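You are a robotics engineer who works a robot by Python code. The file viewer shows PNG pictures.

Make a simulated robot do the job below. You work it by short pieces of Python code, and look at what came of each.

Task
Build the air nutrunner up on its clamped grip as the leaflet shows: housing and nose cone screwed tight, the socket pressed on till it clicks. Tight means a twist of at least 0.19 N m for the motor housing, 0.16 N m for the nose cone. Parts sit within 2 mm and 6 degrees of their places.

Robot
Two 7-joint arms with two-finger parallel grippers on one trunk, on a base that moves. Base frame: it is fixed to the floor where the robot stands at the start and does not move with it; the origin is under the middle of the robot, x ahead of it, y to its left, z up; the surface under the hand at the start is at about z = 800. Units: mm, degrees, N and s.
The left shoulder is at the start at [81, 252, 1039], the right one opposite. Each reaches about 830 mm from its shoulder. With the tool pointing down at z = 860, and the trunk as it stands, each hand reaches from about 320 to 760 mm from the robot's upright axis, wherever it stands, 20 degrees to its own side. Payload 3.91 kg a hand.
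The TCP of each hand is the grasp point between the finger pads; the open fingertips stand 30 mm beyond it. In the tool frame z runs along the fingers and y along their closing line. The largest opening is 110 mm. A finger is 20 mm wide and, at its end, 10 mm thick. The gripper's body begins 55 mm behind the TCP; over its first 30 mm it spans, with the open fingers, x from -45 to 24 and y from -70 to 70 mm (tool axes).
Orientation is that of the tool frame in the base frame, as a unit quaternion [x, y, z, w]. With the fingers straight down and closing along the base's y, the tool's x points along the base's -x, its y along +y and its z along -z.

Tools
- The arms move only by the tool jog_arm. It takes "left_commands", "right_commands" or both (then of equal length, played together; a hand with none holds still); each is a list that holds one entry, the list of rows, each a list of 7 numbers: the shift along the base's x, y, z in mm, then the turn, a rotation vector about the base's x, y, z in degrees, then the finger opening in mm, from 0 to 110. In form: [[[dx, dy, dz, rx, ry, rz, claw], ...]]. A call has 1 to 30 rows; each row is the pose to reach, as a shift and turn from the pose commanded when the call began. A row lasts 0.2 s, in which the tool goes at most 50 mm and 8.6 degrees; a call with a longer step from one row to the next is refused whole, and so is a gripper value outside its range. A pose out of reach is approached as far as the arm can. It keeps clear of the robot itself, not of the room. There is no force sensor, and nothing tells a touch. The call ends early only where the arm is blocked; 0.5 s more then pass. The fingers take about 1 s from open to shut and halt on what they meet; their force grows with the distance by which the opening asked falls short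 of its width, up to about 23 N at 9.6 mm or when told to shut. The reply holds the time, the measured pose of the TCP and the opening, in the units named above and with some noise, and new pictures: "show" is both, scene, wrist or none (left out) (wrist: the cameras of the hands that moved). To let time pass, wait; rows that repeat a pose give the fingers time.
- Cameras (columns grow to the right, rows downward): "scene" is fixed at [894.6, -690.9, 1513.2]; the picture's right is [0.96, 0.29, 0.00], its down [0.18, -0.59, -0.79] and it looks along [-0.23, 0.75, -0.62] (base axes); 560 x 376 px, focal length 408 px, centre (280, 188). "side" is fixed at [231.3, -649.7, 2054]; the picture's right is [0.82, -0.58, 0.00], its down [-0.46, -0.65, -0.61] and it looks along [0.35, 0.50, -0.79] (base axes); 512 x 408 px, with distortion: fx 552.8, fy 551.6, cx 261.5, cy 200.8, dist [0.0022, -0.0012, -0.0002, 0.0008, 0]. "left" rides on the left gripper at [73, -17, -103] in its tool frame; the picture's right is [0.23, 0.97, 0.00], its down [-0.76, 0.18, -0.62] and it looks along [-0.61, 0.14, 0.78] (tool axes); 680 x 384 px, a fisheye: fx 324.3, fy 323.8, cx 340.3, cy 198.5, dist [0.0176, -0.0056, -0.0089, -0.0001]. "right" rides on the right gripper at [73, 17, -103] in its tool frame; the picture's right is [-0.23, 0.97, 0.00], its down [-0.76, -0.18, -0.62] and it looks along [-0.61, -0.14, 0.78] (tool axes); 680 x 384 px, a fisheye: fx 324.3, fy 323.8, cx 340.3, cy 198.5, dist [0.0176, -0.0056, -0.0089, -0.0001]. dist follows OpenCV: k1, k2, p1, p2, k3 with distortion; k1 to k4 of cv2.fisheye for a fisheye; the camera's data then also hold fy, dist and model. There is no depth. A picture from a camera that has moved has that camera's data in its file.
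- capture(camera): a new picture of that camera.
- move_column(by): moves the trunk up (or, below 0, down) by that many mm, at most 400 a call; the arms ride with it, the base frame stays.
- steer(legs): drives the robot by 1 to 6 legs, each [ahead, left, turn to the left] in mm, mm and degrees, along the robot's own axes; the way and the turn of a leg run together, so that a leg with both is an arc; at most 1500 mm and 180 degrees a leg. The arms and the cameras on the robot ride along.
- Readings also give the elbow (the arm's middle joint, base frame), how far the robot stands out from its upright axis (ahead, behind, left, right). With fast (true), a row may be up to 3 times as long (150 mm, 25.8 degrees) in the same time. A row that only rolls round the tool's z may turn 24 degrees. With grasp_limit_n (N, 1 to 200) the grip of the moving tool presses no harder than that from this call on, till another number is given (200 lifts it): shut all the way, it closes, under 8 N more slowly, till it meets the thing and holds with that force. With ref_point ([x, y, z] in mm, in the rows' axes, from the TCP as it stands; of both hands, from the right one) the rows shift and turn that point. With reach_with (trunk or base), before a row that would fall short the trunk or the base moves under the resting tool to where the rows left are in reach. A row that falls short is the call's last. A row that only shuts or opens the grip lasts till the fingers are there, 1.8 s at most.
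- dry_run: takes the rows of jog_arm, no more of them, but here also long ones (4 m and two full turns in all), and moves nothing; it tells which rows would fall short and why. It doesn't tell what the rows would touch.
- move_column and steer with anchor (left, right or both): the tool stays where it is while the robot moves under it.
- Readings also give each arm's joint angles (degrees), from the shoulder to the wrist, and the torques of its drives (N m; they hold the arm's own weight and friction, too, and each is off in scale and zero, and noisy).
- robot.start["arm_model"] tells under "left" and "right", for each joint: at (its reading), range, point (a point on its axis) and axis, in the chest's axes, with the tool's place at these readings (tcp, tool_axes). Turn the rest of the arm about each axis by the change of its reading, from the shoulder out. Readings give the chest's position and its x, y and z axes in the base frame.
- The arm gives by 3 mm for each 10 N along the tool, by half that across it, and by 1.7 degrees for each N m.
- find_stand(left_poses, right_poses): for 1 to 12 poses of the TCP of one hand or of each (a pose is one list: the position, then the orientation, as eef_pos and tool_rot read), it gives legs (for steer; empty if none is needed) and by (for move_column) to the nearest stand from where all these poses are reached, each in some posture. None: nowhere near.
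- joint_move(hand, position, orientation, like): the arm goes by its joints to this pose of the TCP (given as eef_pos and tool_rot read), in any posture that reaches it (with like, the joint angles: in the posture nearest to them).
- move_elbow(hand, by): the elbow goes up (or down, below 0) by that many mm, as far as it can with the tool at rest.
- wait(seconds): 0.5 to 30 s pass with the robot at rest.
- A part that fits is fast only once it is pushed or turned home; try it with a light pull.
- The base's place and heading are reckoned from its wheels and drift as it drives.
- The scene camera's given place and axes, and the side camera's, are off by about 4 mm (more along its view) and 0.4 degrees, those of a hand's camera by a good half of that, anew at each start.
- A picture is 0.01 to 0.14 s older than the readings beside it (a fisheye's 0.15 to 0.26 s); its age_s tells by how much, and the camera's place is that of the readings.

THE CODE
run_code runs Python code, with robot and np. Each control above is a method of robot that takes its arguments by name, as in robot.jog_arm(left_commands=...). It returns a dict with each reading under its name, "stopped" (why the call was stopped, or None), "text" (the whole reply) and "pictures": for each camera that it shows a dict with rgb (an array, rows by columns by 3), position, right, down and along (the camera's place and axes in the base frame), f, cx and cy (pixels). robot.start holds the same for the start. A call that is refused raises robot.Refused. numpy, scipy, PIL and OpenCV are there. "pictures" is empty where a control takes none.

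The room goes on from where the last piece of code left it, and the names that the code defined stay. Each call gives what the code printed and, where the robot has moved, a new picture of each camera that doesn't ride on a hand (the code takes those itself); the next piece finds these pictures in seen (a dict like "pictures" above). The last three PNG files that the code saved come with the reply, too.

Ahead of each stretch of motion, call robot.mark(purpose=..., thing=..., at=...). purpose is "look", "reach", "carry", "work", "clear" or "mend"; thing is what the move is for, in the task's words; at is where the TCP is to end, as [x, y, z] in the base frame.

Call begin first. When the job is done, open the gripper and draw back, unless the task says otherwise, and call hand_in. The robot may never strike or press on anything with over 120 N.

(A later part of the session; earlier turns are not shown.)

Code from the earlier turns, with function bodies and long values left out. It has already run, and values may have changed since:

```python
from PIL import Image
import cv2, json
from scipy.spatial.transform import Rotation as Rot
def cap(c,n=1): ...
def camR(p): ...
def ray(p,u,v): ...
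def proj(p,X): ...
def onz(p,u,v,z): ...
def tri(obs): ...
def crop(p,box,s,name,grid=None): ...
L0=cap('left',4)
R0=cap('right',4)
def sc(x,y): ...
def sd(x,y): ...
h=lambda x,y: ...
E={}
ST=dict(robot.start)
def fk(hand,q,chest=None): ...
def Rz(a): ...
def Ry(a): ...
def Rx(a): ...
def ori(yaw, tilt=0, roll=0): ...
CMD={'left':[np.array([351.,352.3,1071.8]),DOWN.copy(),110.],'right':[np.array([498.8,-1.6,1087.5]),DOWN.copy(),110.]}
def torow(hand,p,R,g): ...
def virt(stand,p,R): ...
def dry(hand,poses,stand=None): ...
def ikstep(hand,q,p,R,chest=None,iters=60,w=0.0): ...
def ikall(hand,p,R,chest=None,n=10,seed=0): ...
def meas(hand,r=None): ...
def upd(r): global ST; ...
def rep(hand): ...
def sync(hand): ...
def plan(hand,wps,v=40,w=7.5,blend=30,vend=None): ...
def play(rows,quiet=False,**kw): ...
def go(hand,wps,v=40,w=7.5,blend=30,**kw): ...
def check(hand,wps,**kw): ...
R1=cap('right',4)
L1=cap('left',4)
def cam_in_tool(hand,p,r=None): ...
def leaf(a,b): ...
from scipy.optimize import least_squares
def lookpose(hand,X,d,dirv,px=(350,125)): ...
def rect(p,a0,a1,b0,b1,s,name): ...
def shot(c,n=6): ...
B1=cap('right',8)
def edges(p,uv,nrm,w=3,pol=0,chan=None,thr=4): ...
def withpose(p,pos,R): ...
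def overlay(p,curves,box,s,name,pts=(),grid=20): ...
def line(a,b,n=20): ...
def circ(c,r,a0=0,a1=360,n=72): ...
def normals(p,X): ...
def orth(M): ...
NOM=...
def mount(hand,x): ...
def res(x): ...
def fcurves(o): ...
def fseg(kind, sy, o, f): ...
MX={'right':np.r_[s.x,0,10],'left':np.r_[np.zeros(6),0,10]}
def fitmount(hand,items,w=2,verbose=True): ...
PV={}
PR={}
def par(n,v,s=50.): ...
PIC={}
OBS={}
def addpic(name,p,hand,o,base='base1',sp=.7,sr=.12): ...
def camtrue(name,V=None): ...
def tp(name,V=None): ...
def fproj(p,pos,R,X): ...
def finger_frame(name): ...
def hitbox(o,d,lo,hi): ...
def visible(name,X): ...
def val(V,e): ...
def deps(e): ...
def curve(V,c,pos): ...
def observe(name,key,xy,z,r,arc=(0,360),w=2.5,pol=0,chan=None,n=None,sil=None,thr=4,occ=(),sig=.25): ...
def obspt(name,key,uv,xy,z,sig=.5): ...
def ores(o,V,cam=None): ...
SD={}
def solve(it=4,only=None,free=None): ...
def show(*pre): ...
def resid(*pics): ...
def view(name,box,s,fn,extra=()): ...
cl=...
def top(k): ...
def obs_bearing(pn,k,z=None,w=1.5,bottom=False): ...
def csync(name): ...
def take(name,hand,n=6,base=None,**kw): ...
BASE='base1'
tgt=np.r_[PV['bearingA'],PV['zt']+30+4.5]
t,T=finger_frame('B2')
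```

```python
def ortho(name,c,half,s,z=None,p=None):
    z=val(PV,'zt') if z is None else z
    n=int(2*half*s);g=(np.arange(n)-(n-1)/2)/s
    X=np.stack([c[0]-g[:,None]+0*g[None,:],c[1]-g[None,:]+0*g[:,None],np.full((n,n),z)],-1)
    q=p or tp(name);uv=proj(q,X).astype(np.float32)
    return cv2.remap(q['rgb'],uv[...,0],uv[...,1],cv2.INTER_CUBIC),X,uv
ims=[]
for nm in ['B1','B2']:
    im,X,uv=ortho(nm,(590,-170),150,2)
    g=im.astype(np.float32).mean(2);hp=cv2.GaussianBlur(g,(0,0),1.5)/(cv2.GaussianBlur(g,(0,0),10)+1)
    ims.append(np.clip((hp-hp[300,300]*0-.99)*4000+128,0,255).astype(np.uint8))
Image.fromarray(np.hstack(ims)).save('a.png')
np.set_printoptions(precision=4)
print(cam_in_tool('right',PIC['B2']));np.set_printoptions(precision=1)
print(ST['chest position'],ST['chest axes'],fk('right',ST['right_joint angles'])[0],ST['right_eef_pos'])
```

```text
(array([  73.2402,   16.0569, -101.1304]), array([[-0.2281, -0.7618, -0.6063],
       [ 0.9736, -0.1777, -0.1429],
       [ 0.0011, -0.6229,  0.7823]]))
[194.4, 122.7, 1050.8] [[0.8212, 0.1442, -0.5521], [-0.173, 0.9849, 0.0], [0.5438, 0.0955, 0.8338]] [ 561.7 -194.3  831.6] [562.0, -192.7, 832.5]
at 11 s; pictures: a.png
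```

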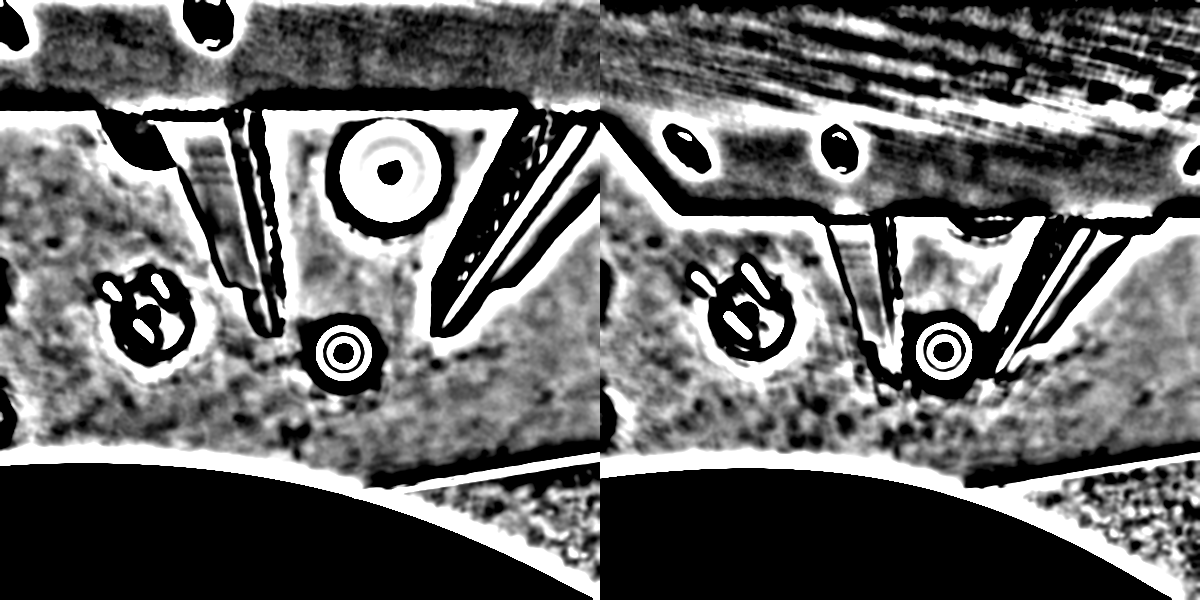

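```python
def fkpose(hand): o=fk(hand,ST[hand+'_joint angles']);return o[0],o[1]
def take(name,hand,n=6,base=None,**kw):
    p=shot(hand,n);addpic(name,p,hand,ST[hand+'_opening'],base or BASE,**kw);p['read']=meas(hand);p['cmd']=(CMD[hand][0].copy(),CMD[hand][1].copy());p['fk']=fkpose(hand);p['tq']=np.array(ST[hand+'_joint torques']);return p
PIC['B2']['fk']=fkpose('right')
csync('B2')
p0=CMD['right'][0]+[1.0,1.4,0]
r=play({'right':[(p0,CMD['right'][1],g) for g in (31,28,25,22,22,22)]})
take('B3','right')
crop(PIC['B3'],(250,70,450,220),6,'a.png',20)
```

```text
right t 12.0 pos [ 563.6 -191.3  832. ] meas-cmd [3.41, 0.14, -1.09] drot [0.03, 0.08, 0.08] open 25.4 q [121.0, 84.0, -91.0, 131.0, -92.0, 88.0, -123.0]
at 12 s; pictures: scene, side, a.png
```

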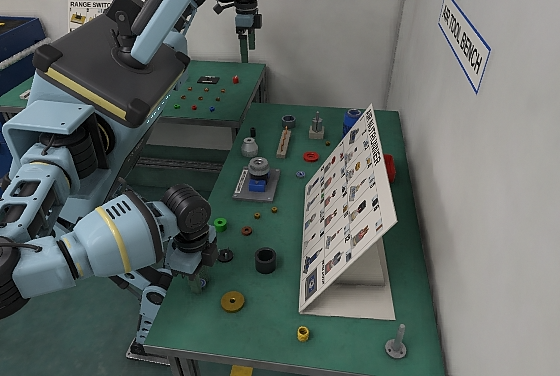

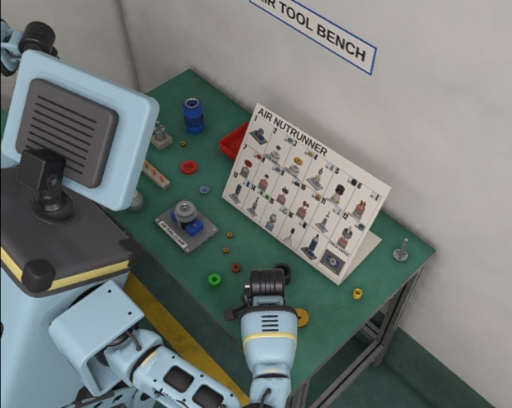

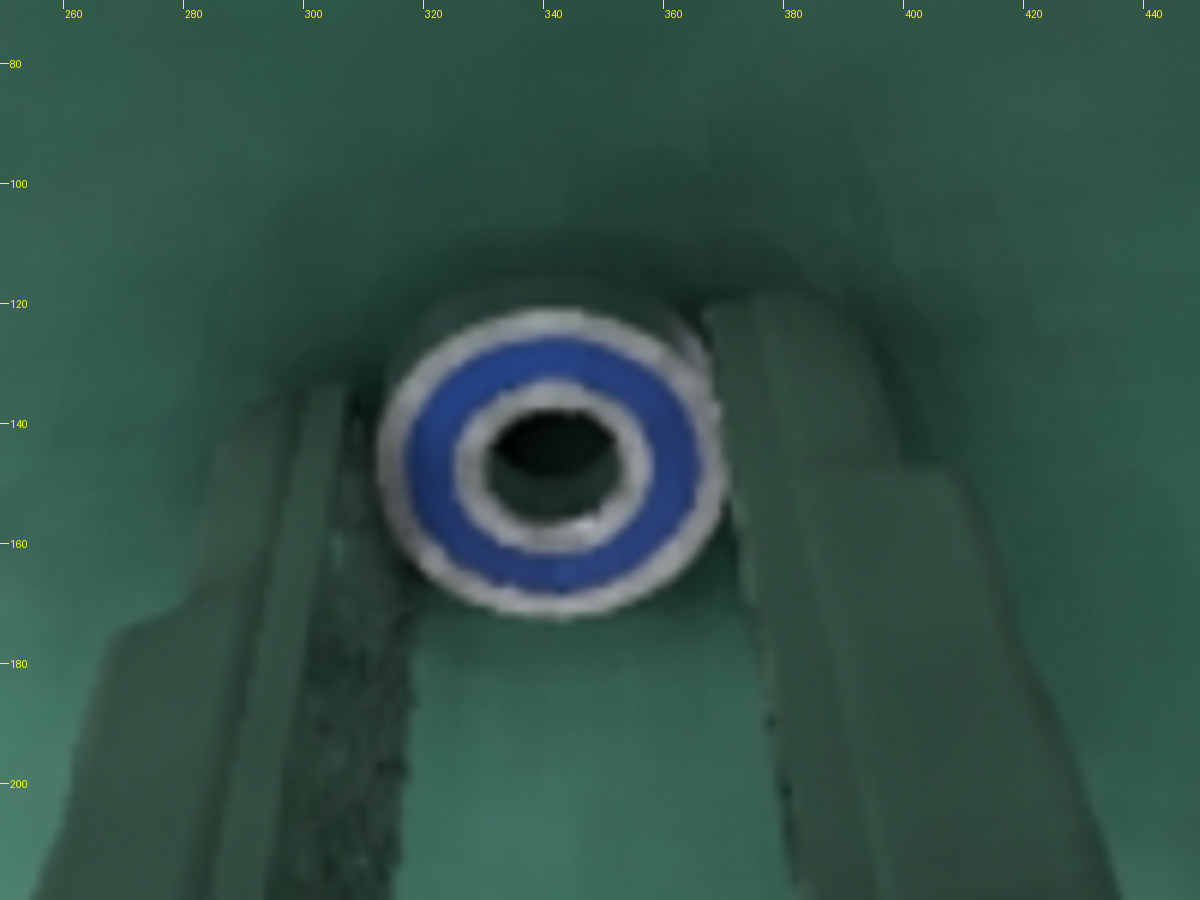

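```python
G=PV['grip'].copy()
robot.mark(purpose='carry',thing='rear bearing',at=[G[0],G[1],908])
c0=CMD['right'][0]
wp=[(c0+[0,0,50],None,None,30),([570,-40,945],ori(25),None,45),([G[0]+15,G[1]-75,955],ori(45),None,45)]
check('right',wp+[([G[0],G[1],930],None,None),([G[0],G[1],905],None,None)])
r=go('right',wp,blend=40)
take('C1','right')
crop(PIC['C1'],(250,30,680,280),3,'a.png',20)
```

```text
13 rows; every row is in reach
right t 14.5 pos [580.3 109.5 954.6] meas-cmd [1.86, -0.06, -0.4] drot [0.11, 0.04, 0.18] open 25.4 q [135.0, 28.0, -84.0, 111.0, -77.0, 97.0, -131.0]
at 14 s; pictures: scene, side, a.png
```

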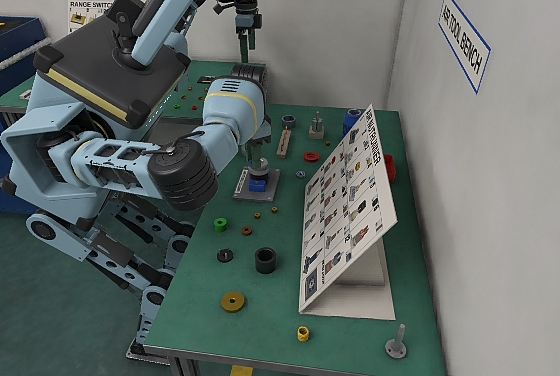

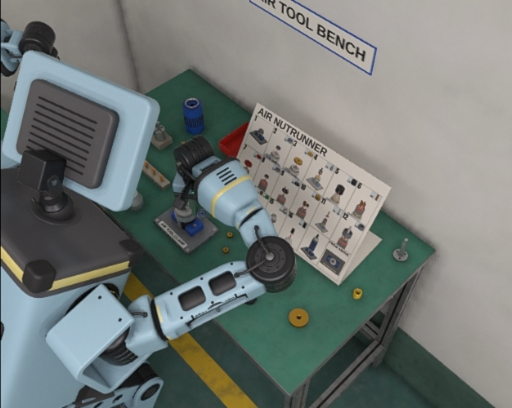

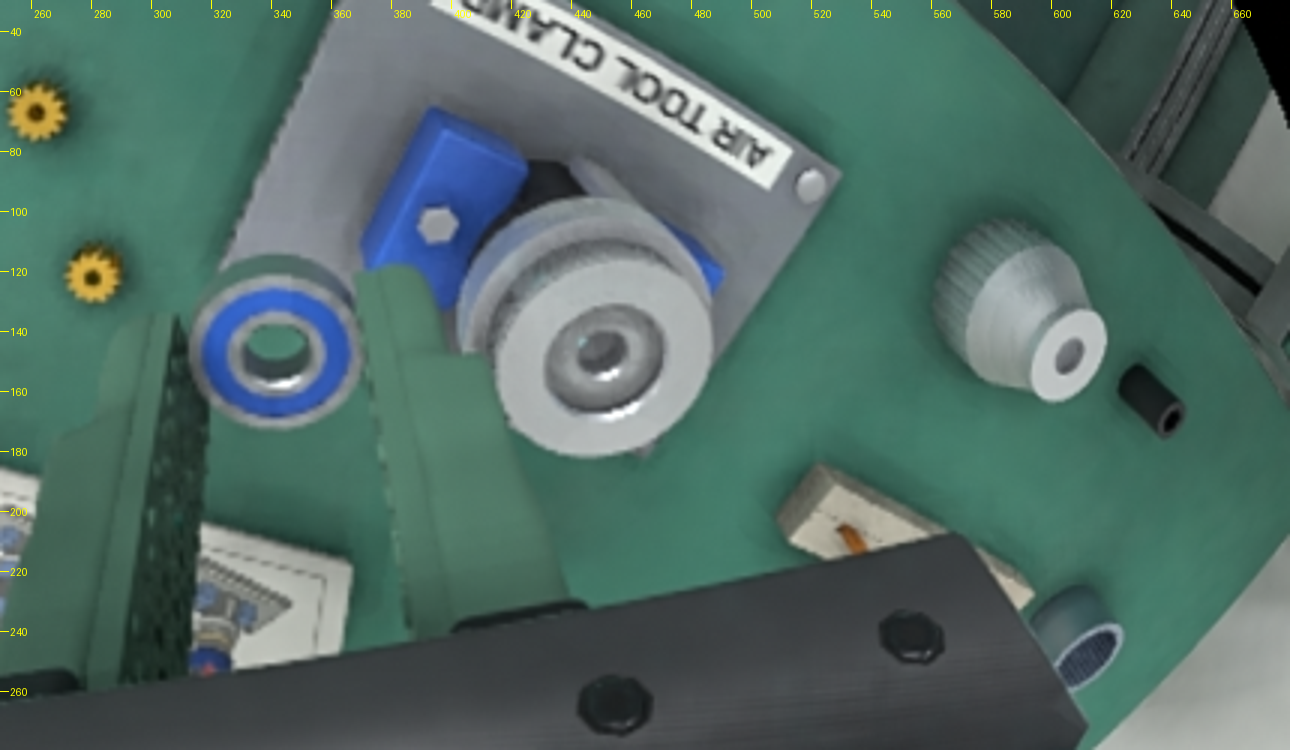

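```python
par('rg_p',13.5,3);par('dg_p',-4,3);par('rg_h',6,3);par('rg_c',28,4);par('dg_c',-12,6);par('dg_c2',-22,8)
PV['r_grip'][:]=24
def c3(x,y,box,s): return (box[0]+x/s-.5,box[1]+y/s-.5)
bx=(250,30)
for k,uv in {'pl1':(36,112),'pl2':(92,277),'nose':(1069,356),'socket':(1171,419),'ring':(1088,655),'grip':(604,358)}.items(): obspt('C1','pt'+k,c3(*uv,bx,3),k,top(k),.6)
solve(4)
def obs_grip(pn,w=2,occ=(),parts='opfc'):
    if 'o' in parts: observe(pn,'go','grip',top('grip'),'r_grip',w=w,pol=-1,occ=occ,arc=(-180,180))
    if 'p' in parts: observe(pn,'gp','grip',top('grip'),'rg_p',w=w,pol=1,occ=occ)
    if 'c' in parts: observe(pn,'gc2','grip',top('grip')+('dg_c2',),'rg_c',arc=(-60,60),w=w,pol=-1,occ=occ)
for it in range(3):
    for pn in ['C1','R0','L1']: obs_grip(pn,w=3 if it==0 else 2,parts='op')
    solve(3)
for k in [('C1','ptgrip'),('R0','ptgrip'),('L1','ptgrip')]: OBS.pop(k)
solve(3)
show('m_','d_C','zt','grip','h_grip','r_grip','rg','dg');resid('C1')
zt=val(PV,top('grip'));g=PV['grip']
view('C1',(380,70,510,200),9,'a.png',[circ([*g,zt-4],13.5),circ([*g,zt-4],6),circ([*g,zt-12],28,180,360),circ([*g,zt-22],28,180,360)])
def fit_held(name,circles,x0,prior=(3,3,3,1.,1.),w=2,it=3,fn=None,box=(270,70,420,220),s=7):
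    """circles: (r,dz,arc,kw) in the tool frame; dz along the tool z from the reference. x: x,y,z,rx,ry"""
    p=PIC[name];hd=p['hand'];mp,mR=mount(hd,MX[hd]);q=withpose(p,mp,mR);x=np.r_[x0,np.zeros(5-len(x0))];xp=x.copy();t,T=finger_frame(name)
    def cv_(x,c):
        r,dz,arc,kw=c;a0=np.degrees(np.arctan2(mp[1]-x0[1],mp[0]-x0[0]))
        if arc[0]=='sil':
            dv=mp[:2]-x[:2];a=np.arctan2(dv[1],dv[0])+arc[1]*np.arccos(r/np.linalg.norm(dv));P_=line((r*np.cos(a),r*np.sin(a),dz),(r*np.cos(a),r*np.sin(a),arc[2]),14)
        else: P_=circ((0,0,dz),r,a0+arc[0],a0+arc[1],int(np.clip(r*np.radians(arc[1]-arc[0])*.9,8,70)))
        return x[:3]+Rot.from_rotvec(np.radians([x[3],x[4],0])).apply(P_)
    for i in range(it):
        ob=[]
        for c in circles:
            X=cv_(x,c);uv,nr=normals(q,X);out=proj(q,X+.05*np.c_[X[:,:2]-x[:2],0*X[:,0]])-uv;nr*=np.sign((out*nr).sum(1))[:,None]
            e,ok,b=edges(p,uv,nr,w if i==0 else min(w,1.5),**c[3]);ok&=visible(name,t+X@T.T);ob.append((c,e,nr,ok))
        f=lambda x:np.r_[np.concatenate([((proj(q,cv_(x,c))-e)*nr).sum(1)[ok]/.4 for c,e,nr,ok in ob]),(x-xp)/prior]
        S=least_squares(f,x,loss='cauchy');x=S.x
    print('held',x.round(2).tolist(),[(int(ok.sum()),round(float(np.median(((proj(q,cv_(x,c))-e)*nr).sum(1)[ok])),2)) for c,e,nr,ok in ob if ok.any()])
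    if fn: overlay(q,[cv_(x,c) for c in circles],box,s,fn,[e[ok] for c,e,nr,ok in ob])
    return x
def bearing_c(): return [(val(PV,'rb1'),0,(0,360),dict(chan=(1,.5,0))),(val(PV,'rb2'),0,(0,360),dict(chan=(-1,-.5,0)))]
hb=fit_held('B3',bearing_c(),[0,0,26.5],prior=(3,3,3,.1,.1),w=3)
hb=fit_held('C1',bearing_c(),[0,0,26.5],prior=(3,3,3,.1,.1),w=3,fn='b.png')
hb2=fit_held('C1',bearing_c(),[0,0,26.5],prior=(3,3,3,3,3),w=3)
print(finger_frame('C1')[0],PIC['C1']['fk'][0],PIC['C1']['read'][0],PIC['C1']['cmd'][0])
```

```text
m_right [0.57, -2.42, 1.39, -0.16, 0.01, -0.01] +- [1.19, 1.19, 2.04, 0.08, 0.11, 0.13]
m_left [1.31, -0.2, -0.72, -0.06, 0.0, -0.07] +- [1.57, 1.56, 2.09, 0.12, 0.17, 0.15]
zt [799.15] +- [2.08]
grip [563.82, 182.82] +- [1.24, 1.22]
h_grip [79.57] +- [0.64]
r_grip [24.87] +- [0.1]
d_C1 [0.22, 0.02, -0.65, -0.09, -0.02, -0.23] +- [0.64, 0.64, 0.5, 0.1, 0.11, 0.09]
rg_p [13.78] +- [0.07]
('C1', 'ptpl1') 2 -0.08 0.15; ('C1', 'ptpl2') 2 -0.05 0.12; ('C1', 'ptnose') 2 0.09 0.16; ('C1', 'ptsocket') 2 0.02 0.07; ('C1', 'ptring') 2 -0.73 1.15; ('C1', 'go') 46 -0.09 0.9; ('C1', 'gp') 52 -0.03 0.44; 
held [0.87, -0.1, 25.96, 0.01, -0.01] [(61, -0.01), (41, 0.01)]
held [0.97, -0.06, 25.65, 0.01, -0.01] [(61, -0.06), (40, 0.07)]
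held [0.76, -0.1, 26.02, 0.34, -0.65] [(61, -0.06), (40, 0.09)]
[577.7 107.6 955.2] [579.1 110.3 955.6] [580.3 109.5 954.6] [578.4 109.6 955. ]
at 14 s; pictures: a.png, b.png
```

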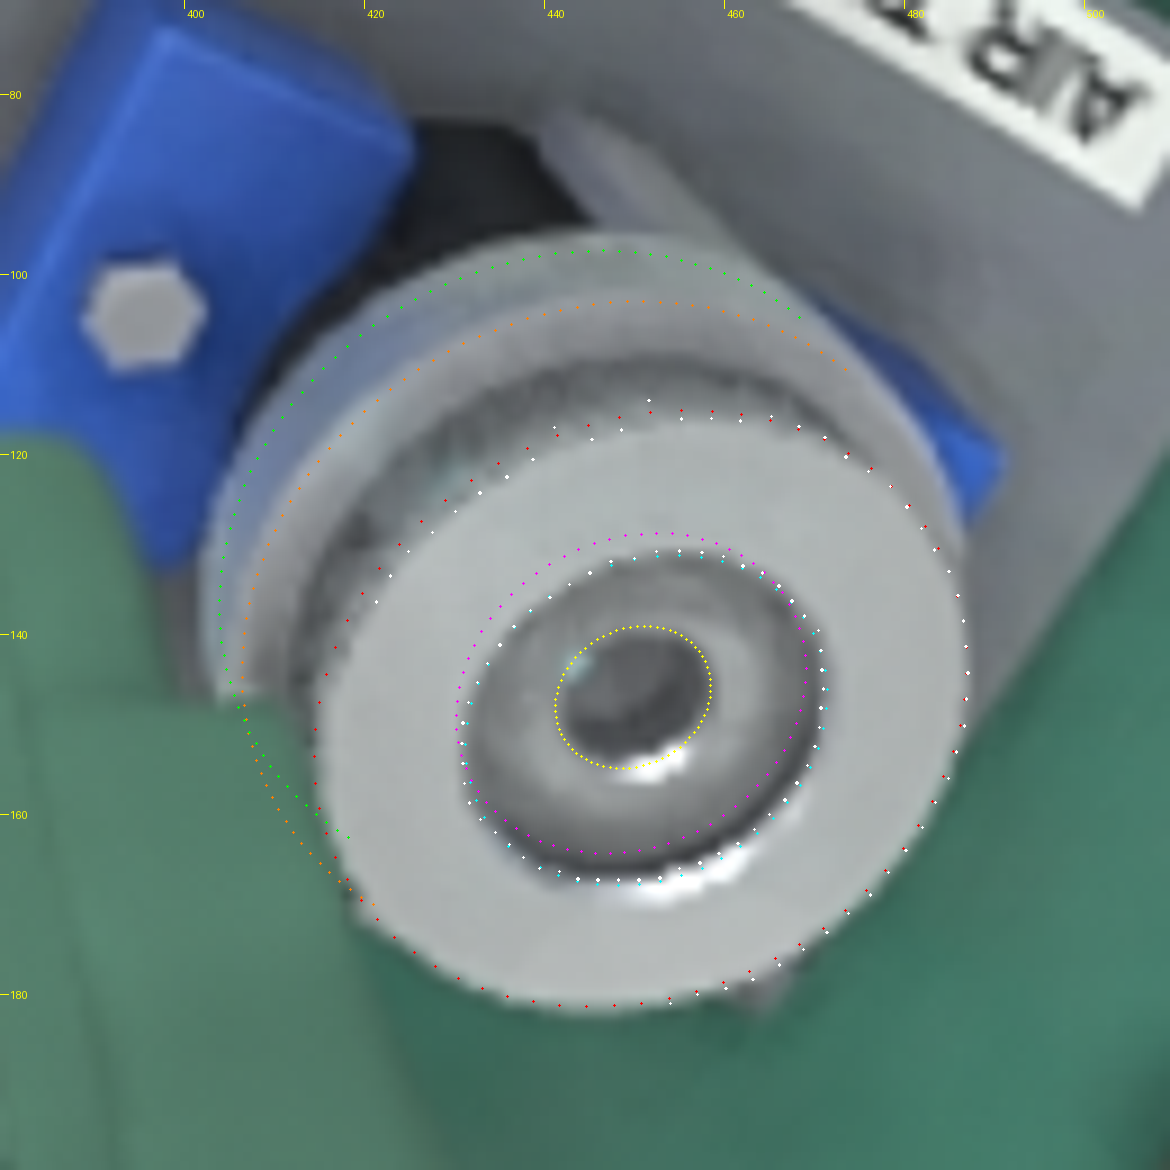

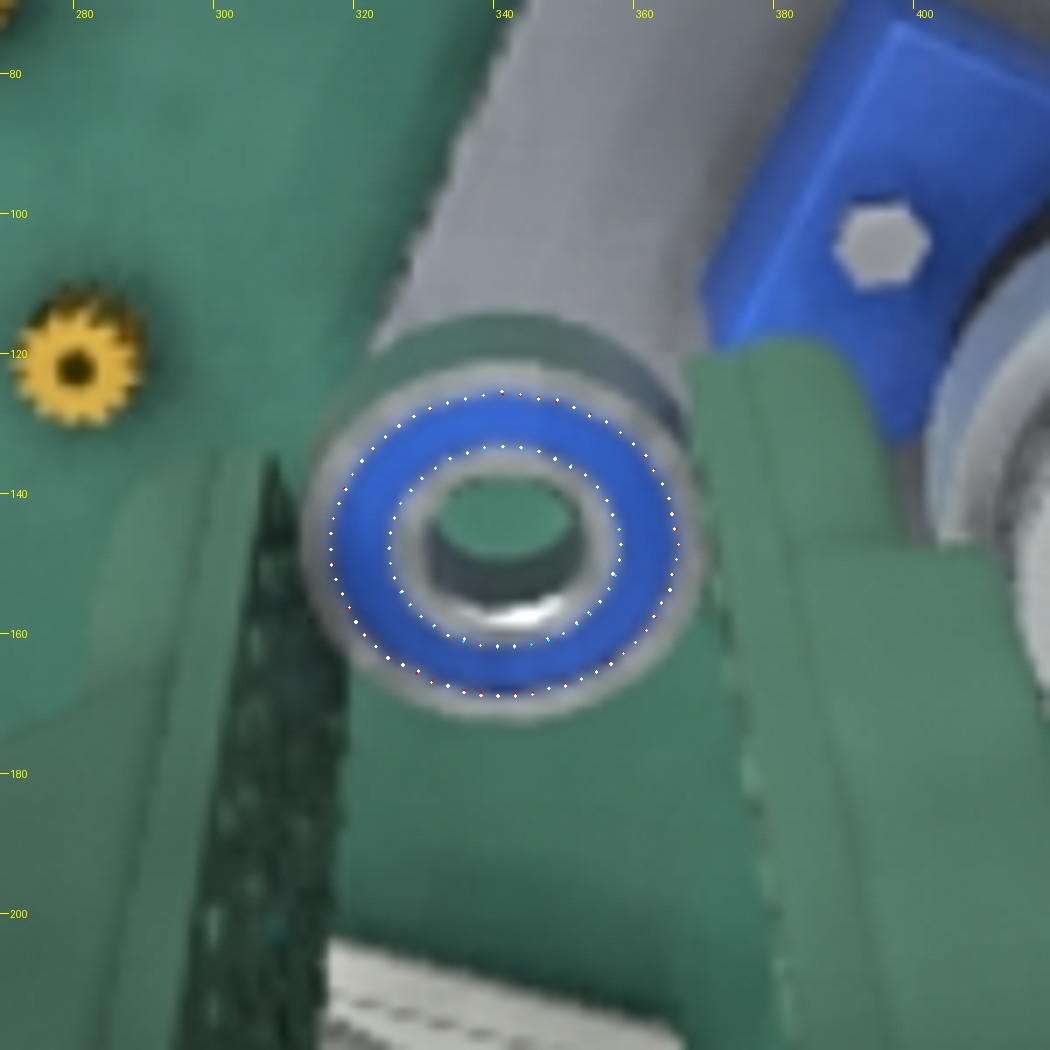

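```python
par('rg_t',24,2);PV['rg_c'][:]=29;par('rg_b',25,2)
def obs_grip(pn,w=2,occ=(),parts='fnpbcd'):
    tg=top('grip')
    if 'f' in parts: observe(pn,'go','grip',tg,'r_grip',w=w,pol=-1,occ=occ,arc=(105,255))
    if 'n' in parts: observe(pn,'gn','grip',tg,'rg_t',w=w,pol=-1,occ=occ,arc=(-70,70),sig=.4)
    if 'p' in parts: observe(pn,'gp','grip',tg,'rg_p',w=w,pol=1,occ=occ,arc=(-120,120),sig=.4)
    if 'b' in parts: observe(pn,'gb','grip',tg+('dg_c',),'rg_b',arc=(-60,60),w=w,pol=1,occ=occ,sig=.4)
    if 'c' in parts: observe(pn,'gc2','grip',tg+('dg_c2',),'rg_c',arc=(-80,80),w=w,chan=(-1,-.3,0),occ=occ)
    if 'd' in parts: observe(pn,'gc1','grip',tg+('dg_c',),'rg_c',arc=(-60,60),w=w-.5,occ=occ,thr=2,sig=.5)
PV['dg_c'][:]=-11
for it in range(3):
    obs_grip('C1',w=2.5 if it==0 else 1.5)
    for pn in ['R0','L1']: obs_grip(pn,w=2,parts='fpc')
    solve(3)
show('grip','h_grip','r_grip','rg','dg');resid('C1')
view('C1',(380,70,510,200),8,'b.png')
csync('C1')
RG=ori(45);zt=val(PV,top('grip'))
def tcp_for(P_,held,R): return np.array(P_,float)-R@np.array(held[:3])
tgt=tcp_for([*PV['grip'],zt+8+6],hb,RG);print(tgt)
r=go('right',[(tgt+[0,0,14],RG,None,35),(tgt,None,None,15)],blend=20)
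take('C2','right')
crop(PIC['C2'],(250,50,450,230),6,'a.png',20)
```

```text
grip [563.72, 183.42] +- [1.23, 1.21]
h_grip [79.5] +- [0.66]
r_grip [24.84] +- [0.16]
rg_p [14.16] +- [0.11]
rg_c [29.37] +- [0.16]
dg_c [-12.14] +- [0.4]
dg_c2 [-24.17] +- [0.33]
rg_t [24.52] +- [0.17]
rg_b [24.38] +- [0.21]
('C1', 'ptpl1') 2 0.01 0.12; ('C1', 'ptpl2') 2 0.01 0.1; ('C1', 'ptnose') 2 0.09 0.21; ('C1', 'ptsocket') 2 0.01 0.13; ('C1', 'ptring') 2 -0.73 1.15; ('C1', 'go') 26 0.02 0.16; ('C1', 'gp') 35 -0.19 0.63; ('C1', 'gn') 24 0.16 0.63; ('C1', 'gb') 24 -0.02 0.3; ('C1', 'gc2') 38 0.03 0.25; ('C1', 'gc1') 22 -0.06 0.13; 
[564.4 184.1 918.4]
right t 15.7 pos [567.7 184.7 915.7] meas-cmd [3.33, 0.56, -2.67] drot [0.04, -0.11, 0.18] open 25.4 q [132.0, 15.0, -87.0, 104.0, -81.0, 93.0, -126.0]
at 16 s; pictures: scene, side, b.png, a.png
```

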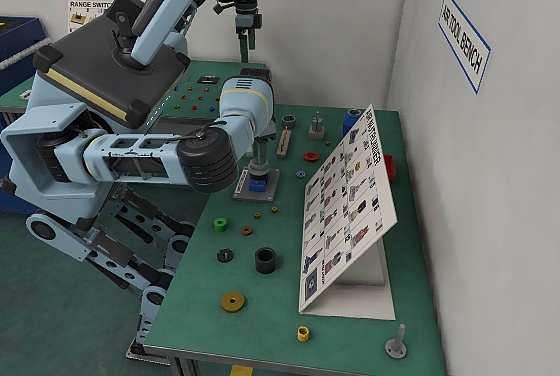

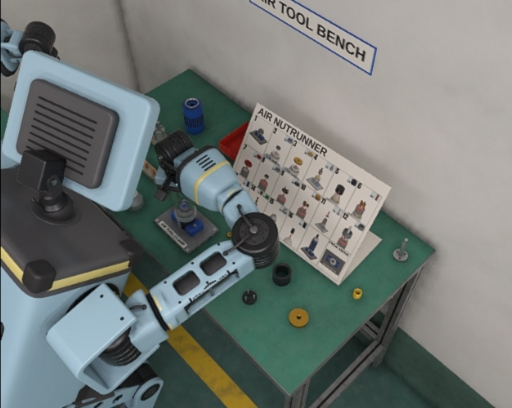

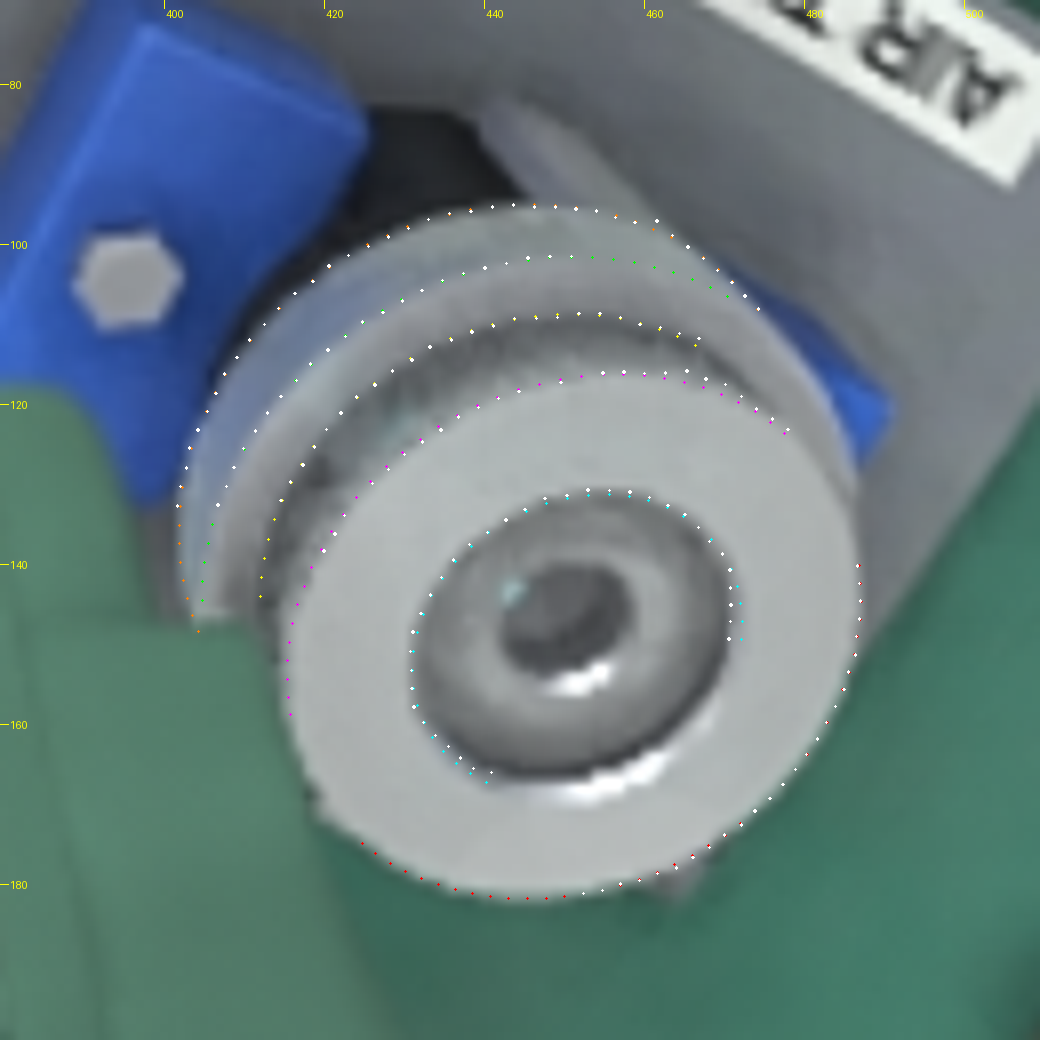

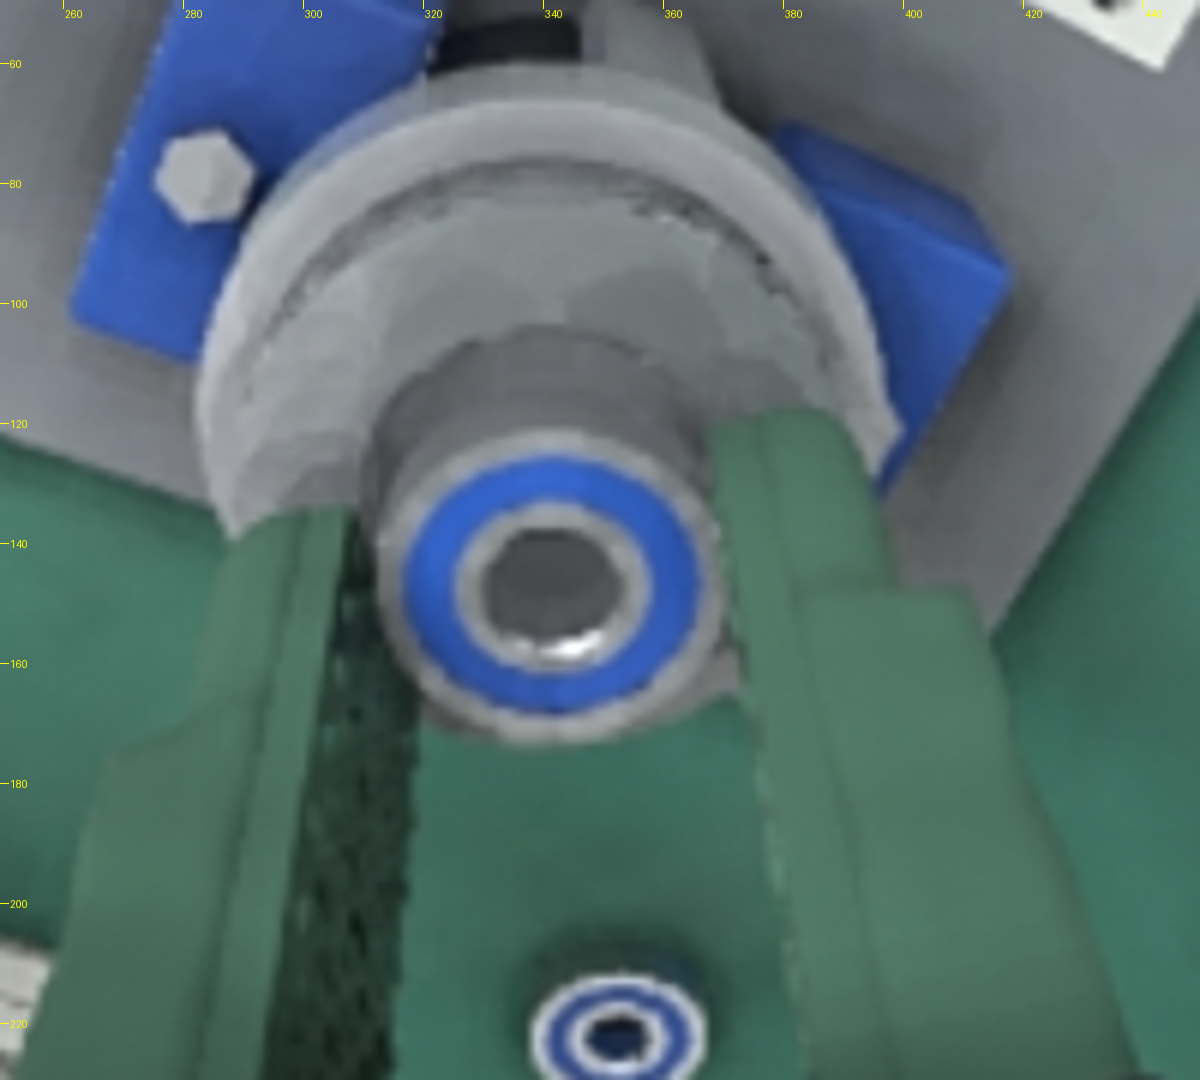

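```python
crop(PIC['C2'],(0,0,680,300),2,'a.png',40)
ims=[]
for nm in ['C1','R0','L1','C2']:
    im,X,uv=ortho(nm,(563,183),100,3,z=PV['zt'][0]+8);ims.append(im)
Image.fromarray(np.vstack([np.hstack(ims[:2]),np.hstack(ims[2:])])).save('b.png')
```

```text
at 16 s; pictures: a.png, b.png
```

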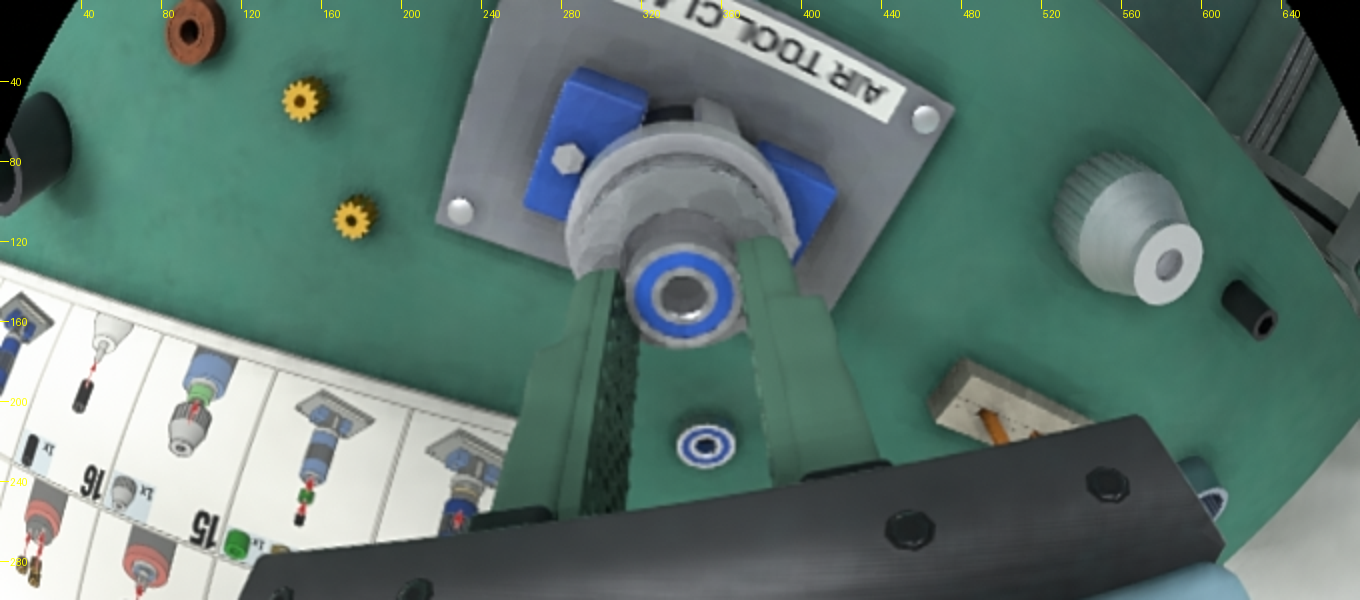

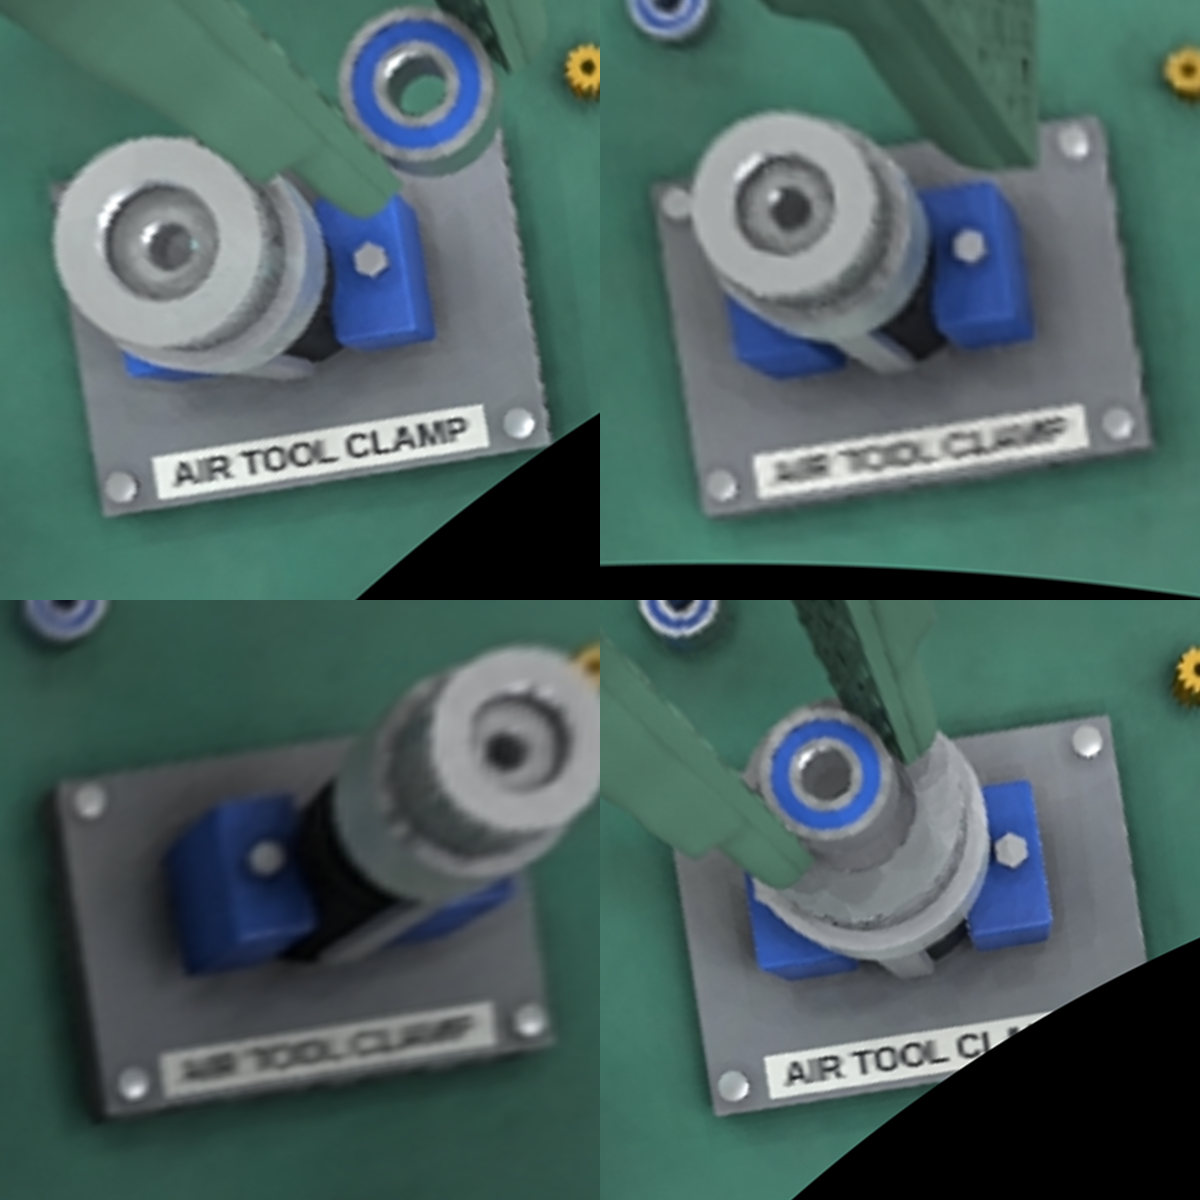

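```python
def val(V,e):
    if isinstance(e,str): return -V[e[1:]][0] if e[0]=='-' else V[e][0]
    if isinstance(e,tuple): return sum(val(V,x) for x in e)
    return e
def deps(e):
    if isinstance(e,str): return [e.lstrip('-')]
    if isinstance(e,(tuple,list)): return sum([deps(x) for x in e],[])
    return []
def loc(V,c,off):
    a=np.radians(val(V,c.get('ang',0)));x,y=val(V,off[0]),val(V,off[1])
    return np.r_[V[c['xy']][:2]+[x*np.cos(a)-y*np.sin(a),x*np.sin(a)+y*np.cos(a)],0]
def curve(V,c,pos):
    C=loc(V,c,c.get('off',(0,0)))
    if c['k']=='l':
        B=loc(V,c,c['off2']);return C+(B-C)*c['s'][:,None]+[0,0,val(V,c['z'])]
    r=val(V,c['r'])
    if c['k']=='c': X=C+np.c_[r*np.cos(c['a']),r*np.sin(c['a']),np.full(len(c['a']),val(V,c['z']))]
    else:
        dv=pos[:2]-C[:2];a=np.arctan2(dv[1],dv[0])+c['side']*np.arccos(min(1,r/np.linalg.norm(dv)))
        z=val(V,c['z'])+np.linspace(c['z0'],c['z1'],c['n'])
        X=C+np.c_[np.full(c['n'],r*np.cos(a)),np.full(c['n'],r*np.sin(a)),z]
    return X
def occluded(X,pos,occ):
    hid=np.zeros(len(X),bool)
    for (oc,orad,oz0,oz1) in occ:
        for zz in np.linspace(oz0,oz1,max(3,int((oz1-oz0)/3))):
            s_=(zz-X[:,2])/(pos[2]-X[:,2]);Y=X+(pos-X)*s_[:,None]
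            hid|=((s_>0)&(np.linalg.norm(Y[:,:2]-np.array(oc)[:2],axis=1)<orad))
    return hid
def observe(name,key,xy,z,r=0,arc=(0,360),w=2.5,pol=0,chan=None,n=None,sil=None,thr=4,occ=(),sig=.25,ang=0,off=(0,0),off2=None,minfrac=0):
    """arc in degrees from the direction toward the camera; pol: luminance step going outward (lines: to the right of the run, seen from above)"""
    p=PIC[name];pos,R=camtrue(name)
    c=dict(xy=xy,z=z,r=r,k='c',ang=ang,off=off);C=loc(PV,c,off)+[0,0,val(PV,z)];dv=pos-C
    if off2 is not None:
        Ln=np.linalg.norm(loc(PV,c,off2)-loc(PV,c,off));m=min(.25,1.5/Ln);c.update(k='l',off2=off2,s=np.linspace(m,1-m,n or int(np.clip(Ln/3,6,30))))
    elif sil: c.update(k='s',side=sil[0],z0=sil[1],z1=sil[2],n=n or 14)
    else:
        n=n or int(np.clip(val(PV,r)*324/np.linalg.norm(dv)*np.radians(arc[1]-arc[0])/2.5,8,70))
        c['a']=np.arctan2(dv[1],dv[0])+np.radians(np.linspace(arc[0],arc[1],n,endpoint=arc[1]-arc[0]<360))
    X=curve(PV,c,pos);q=tp(name);uv,nr=normals(q,X)
    if c['k']=='l': dd=X[-1]-X[0];od=np.array([dd[1],-dd[0],0])/np.linalg.norm(dd)
    else: od=.1*np.c_[X[:,:2]-C[:2],0*X[:,0]]
    out=proj(q,X+od)-uv;nr=nr*np.sign((out*nr).sum(1))[:,None]
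    if '_f' not in p:p['_f']=p['rgb'].astype(np.float32)
    e,ok,b=edges(p,uv,nr,w,pol,chan,thr);ok&=visible(name,X)&~occluded(X,pos,list(occ)+p.get('occ',[]))
    if ok.sum()<max(3,minfrac*len(ok)): OBS.pop((name,key),None);return 0
    OBS[(name,key)]=dict(pic=name,c=c,e=e,n=nr,ok=ok,sig=sig*max(1,np.sqrt(ok.sum()/10)),dep=list(dict.fromkeys([xy]+deps([z,r,ang,off,off2])+['d_'+name,'m_'+p['hand'],p['base']])))
    return ok.sum()
par('ca',9,3);par('h_pl',8,3);par('lx0',-50.5,3);par('lx1',-36.5,3);par('ly',55.5,3);par('ly2',-55.5,3);par('px',55,3);par('py',75,3)
par('bx',47,3);par('by',67,3);par('h_bo',11,3);par('r_bo',5,2);par('hy',34,4);par('h_hex',42,6);par('r_hex',4.8,1.5);par('r_nt',13,3);par('r_ph',2.5,1)
STACK=[0]
def clamp_occ():
    z=PV['zt'][0];g=PV['grip'];a=np.radians(PV['ca'][0]);u=np.array([-np.sin(a),np.cos(a)])
    return [(g,31.5,z+10,z+68),(g,27,z+68,z+80+STACK[0])]
def jaw_occ():
    z=PV['zt'][0];g=PV['grip'];a=np.radians(PV['ca'][0]);u=np.array([-np.sin(a),np.cos(a)]);v=np.array([np.cos(a),np.sin(a)])
    return [(g+u*s*32+v*t,18,z+9,z+42) for s in(1,-1) for t in(-12,12)]
def obs_clamp(pn,w=2):
    oc=clamp_occ();oj=oc+jaw_occ();z=('zt','h_pl');K=dict(ang='ca',w=w,occ=oj)
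    cs=[('lx0','ly2'),('lx1','ly2'),('lx1','ly'),('lx0','ly')]
    for i in range(4): observe(pn,f'lab{i}','grip',z,off=cs[i],off2=cs[(i+1)%4],pol=-1,thr=8,**K)
    cs=[('-px','-py'),('px','-py'),('px','py'),('-px','py')];pos=camtrue(pn)[0];a=np.radians(PV['ca'][0]);cl_=Rz(-PV['ca'][0])[:2,:2]@(pos[:2]-PV['grip'])
    far=[cl_[1]>-72,cl_[0]<52,cl_[1]<72,cl_[0]>-52]
    for i in range(4):
        if far[i]: observe(pn,f'plate{i}','grip',z,off=cs[i],off2=cs[(i+1)%4],chan=(-1,.6,-.3),sig=.4,**K)
    for i,o in enumerate([('-bx','-by'),('bx','-by'),('bx','by'),('-bx','by')]): observe(pn,f'bolt{i}','grip',('zt','h_bo'),'r_bo',off=o,pol=-1,sig=.7,minfrac=.7,**K)
    K['occ']=oc
    for i,o in enumerate([(0,'hy'),(0,'-hy')]): observe(pn,f'hex{i}','grip',('zt','h_hex'),'r_hex',off=o,chan=(-1,-.4,.2),sig=.5,n=24,minfrac=.7,**K)
ON={'bearingB','pl1','pl2','pl3','nose','brown','green','red','gold'}
def obs_parts(pn,w=2):
    pos=camtrue(pn)[0];oc=clamp_occ()+jaw_occ()
    def near(k,d=330): return k in ON and np.linalg.norm(np.r_[PV[k],800]-pos)<d
    if near('bearingB'):
        observe(pn,'bBo','bearingB',top('bearingA'),'r_bearingA',w=w,chan=(-1,0,-.5),occ=oc,minfrac=.5)
    for k in ['pl1','pl2','pl3']:
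        if near(k,300): observe(pn,k+'h',k,top('pl1'),'r_ph',w=min(w,2),pol=1,occ=oc,n=12,minfrac=.9,sig=.4)
    if near('nose'): observe(pn,'nt','nose',top('nose'),'r_nt',w=w,pol=-1,occ=oc,minfrac=.5)
    if near('brown'): observe(pn,'brownb','brown','zt','r_brown',arc=(-60,60),w=w,chan=(-1,1,0),occ=oc);observe(pn,'browno','brown',top('brown'),'r_brown',arc=(80,280),w=w,chan=(-1,.5,0),occ=oc)
    if near('green'): observe(pn,'greeno','green',top('green'),'r_green',arc=(70,290),w=w,occ=oc);observe(pn,'greenb','green','zt','r_green',arc=(-60,60),w=w,chan=(0,-.3,1),occ=oc)
    if near('red'): observe(pn,'redo','red',top('red'),'r_red',arc=(90,270),w=w,chan=(-1,.5,0),occ=oc);observe(pn,'redb','red','zt','r_red',arc=(-70,70),w=w,chan=(-1,1,0),occ=oc)
    if near('gold'): observe(pn,'goldo','gold',top('gold'),'r_gold',w=w,chan=(-1,0,0),occ=oc)
def held_occ(name,x,r,z0,z1):
    t,T=finger_frame(name);c=t+T@np.r_[x[:2],(z0+z1)/2];PIC[name]['occ']=[(c[:2],r+.8,t[2]-z1,t[2]-z0)]
for k,uv in {'pl1':(300,101),'pl2':(351,220),'nose':(1169,265),'socket':(1265,324),'brown':(189,31),'bearingB':(706,445)}.items(): obspt('C2','pt'+k,(uv[0]/2-.5,uv[1]/2-.5),k,top(k),.6)
solve(3)
for nm in ['C1','C2']: held_occ(nm,hb,13,25.7,33.7)
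for it in range(4):
    w=[3,2.5,2,1.5][it]
    for nm in ['C1','C2','R0','L1','R1','L0']: obs_clamp(nm,w);obs_parts(nm,w)
    obs_grip('C2',w,parts='fpbcd');obs_grip('C1',1.5)
    solve(2)
show('m_','d_C','zt','grip','h_grip','r_grip','rg','dg','ca','h_pl','l','p','bx','by','hy','h_hex','h_bo');resid('C2')
view('C2',(130,0,620,240),3,'a.png')
hb=fit_held('C2',bearing_c(),[0,0,26.5],prior=(3,3,3,.1,.1),w=3)
def offs(name,held,P_):
    t,T=finger_frame(name);d=np.array(P_)-(t+T@held[:3]);print('target-held',d.round(2).tolist(),'tool',(d@T).round(2).tolist(),'tilt',np.degrees(T[:2,2]).round(2).tolist(),'tcp',t);return d
d=offs('C2',hb,[*PV['grip'],val(PV,top('grip'))+8])
for nm in['C1','C2']:print(finger_frame(nm)[0],PIC[nm]['fk'][0],PIC[nm]['read'][0],PIC[nm]['cmd'][0])
```

```text
m_right [-1.79, -2.93, 1.32, -0.2, 0.12, -0.08] +- [0.99, 1.01, 2.0, 0.07, 0.09, 0.12]
m_left [-0.68, -0.9, -0.75, -0.09, 0.09, -0.13] +- [1.36, 1.33, 2.04, 0.1, 0.13, 0.14]
zt [798.51] +- [2.06]
pl1 [605.88, 51.41] +- [1.06, 1.1]
h_pl1 [10.03] +- [0.34]
pl2 [641.2, 86.27] +- [1.12, 1.14]
h_pl2 [9.94] +- [0.53]
pl3 [705.6, 452.8] +- [1.77, 1.63]
h_pl3 [7.88] +- [1.37]
grip [565.61, 183.22] +- [1.04, 1.06]
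h_grip [79.93] +- [0.35]
r_grip [24.83] +- [0.14]
d_C1 [0.18, -1.35, -0.59, -0.15, 0.13, -0.41] +- [0.49, 0.49, 0.32, 0.07, 0.08, 0.06]
rg_p [14.22] +- [0.09]
rg_c [29.35] +- [0.1]
dg_c [-11.81] +- [0.31]
dg_c2 [-24.13] +- [0.26]
rg_t [24.45] +- [0.16]
rg_b [24.5] +- [0.12]
d_C2 [-0.05, 1.79, 0.78, 0.03, 0.03, 0.09] +- [0.48, 0.48, 0.34, 0.07, 0.08, 0.06]
ca [8.98] +- [0.13]
h_pl [9.38] +- [0.34]
lx0 [-48.17] +- [0.16]
lx1 [-34.21] +- [0.25]
ly [55.53] +- [3.0]
ly2 [-55.5] +- [3.0]
px [49.82] +- [0.23]
py [75.1] +- [0.18]
bx [43.32] +- [0.38]
by [68.44] +- [0.26]
h_bo [9.79] +- [0.69]
hy [35.2] +- [0.15]
h_hex [38.12] +- [0.4]
('C2', 'ptpl1') 2 0.14 0.17; ('C2', 'ptpl2') 2 0.31 0.32; ('C2', 'ptnose') 2 -0.04 0.04; ('C2', 'ptsocket') 2 0.04 0.04; ('C2', 'ptbrown') 2 0.21 0.66; ('C2', 'ptbearingB') 2 0.11 0.14; ('C2', 'lab3') 17 -0.07 0.39; ('C2', 'plate0') 24 -0.25 0.26; ('C2', 'plate2') 20 0.06 0.09; ('C2', 'bBo') 32 -0.05 0.17; ('C2', 'pl1h') 12 -0.02 0.14; ('C2', 'pl2h') 12 0.06 0.1; ('C2', 'brownb') 9 -0.18 0.2; ('C2', 'browno') 16 -0.11 0.21; ('C2', 'go') 14 0.13 0.61; ('C2', 'gp') 27 -0.28 0.57; ('C2', 'gb') 39 -0.03 0.27; ('C2', 'gc2') 57 0.11 0.45; ('C2', 'gc1') 43 0.11 0.32; ('C2', 'plate1') 10 -0.05 0.1; ('C2', 'bolt1') 15 0.05 0.83; ('C2', 'hex1') 19 -0.02 0.28; 
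held [0.87, -0.11, 25.9, 0.01, -0.01] [(61, 0.0), (39, 0.08)]
target-held [-0.31, -1.08, -7.03] tool [0.99, -0.56, 7.03] tilt [-0.06, 0.16] tcp [566.5 184.9 919.4]
[579.5 107.5 955.2] [579.1 110.3 955.6] [580.3 109.5 954.6] [578.4 109.6 955. ]
[566.5 184.9 919.4] [566.  186.  917.6] [567.7 184.7 915.7] [564.4 184.1 918.4]
at 16 s; pictures: a.png
```

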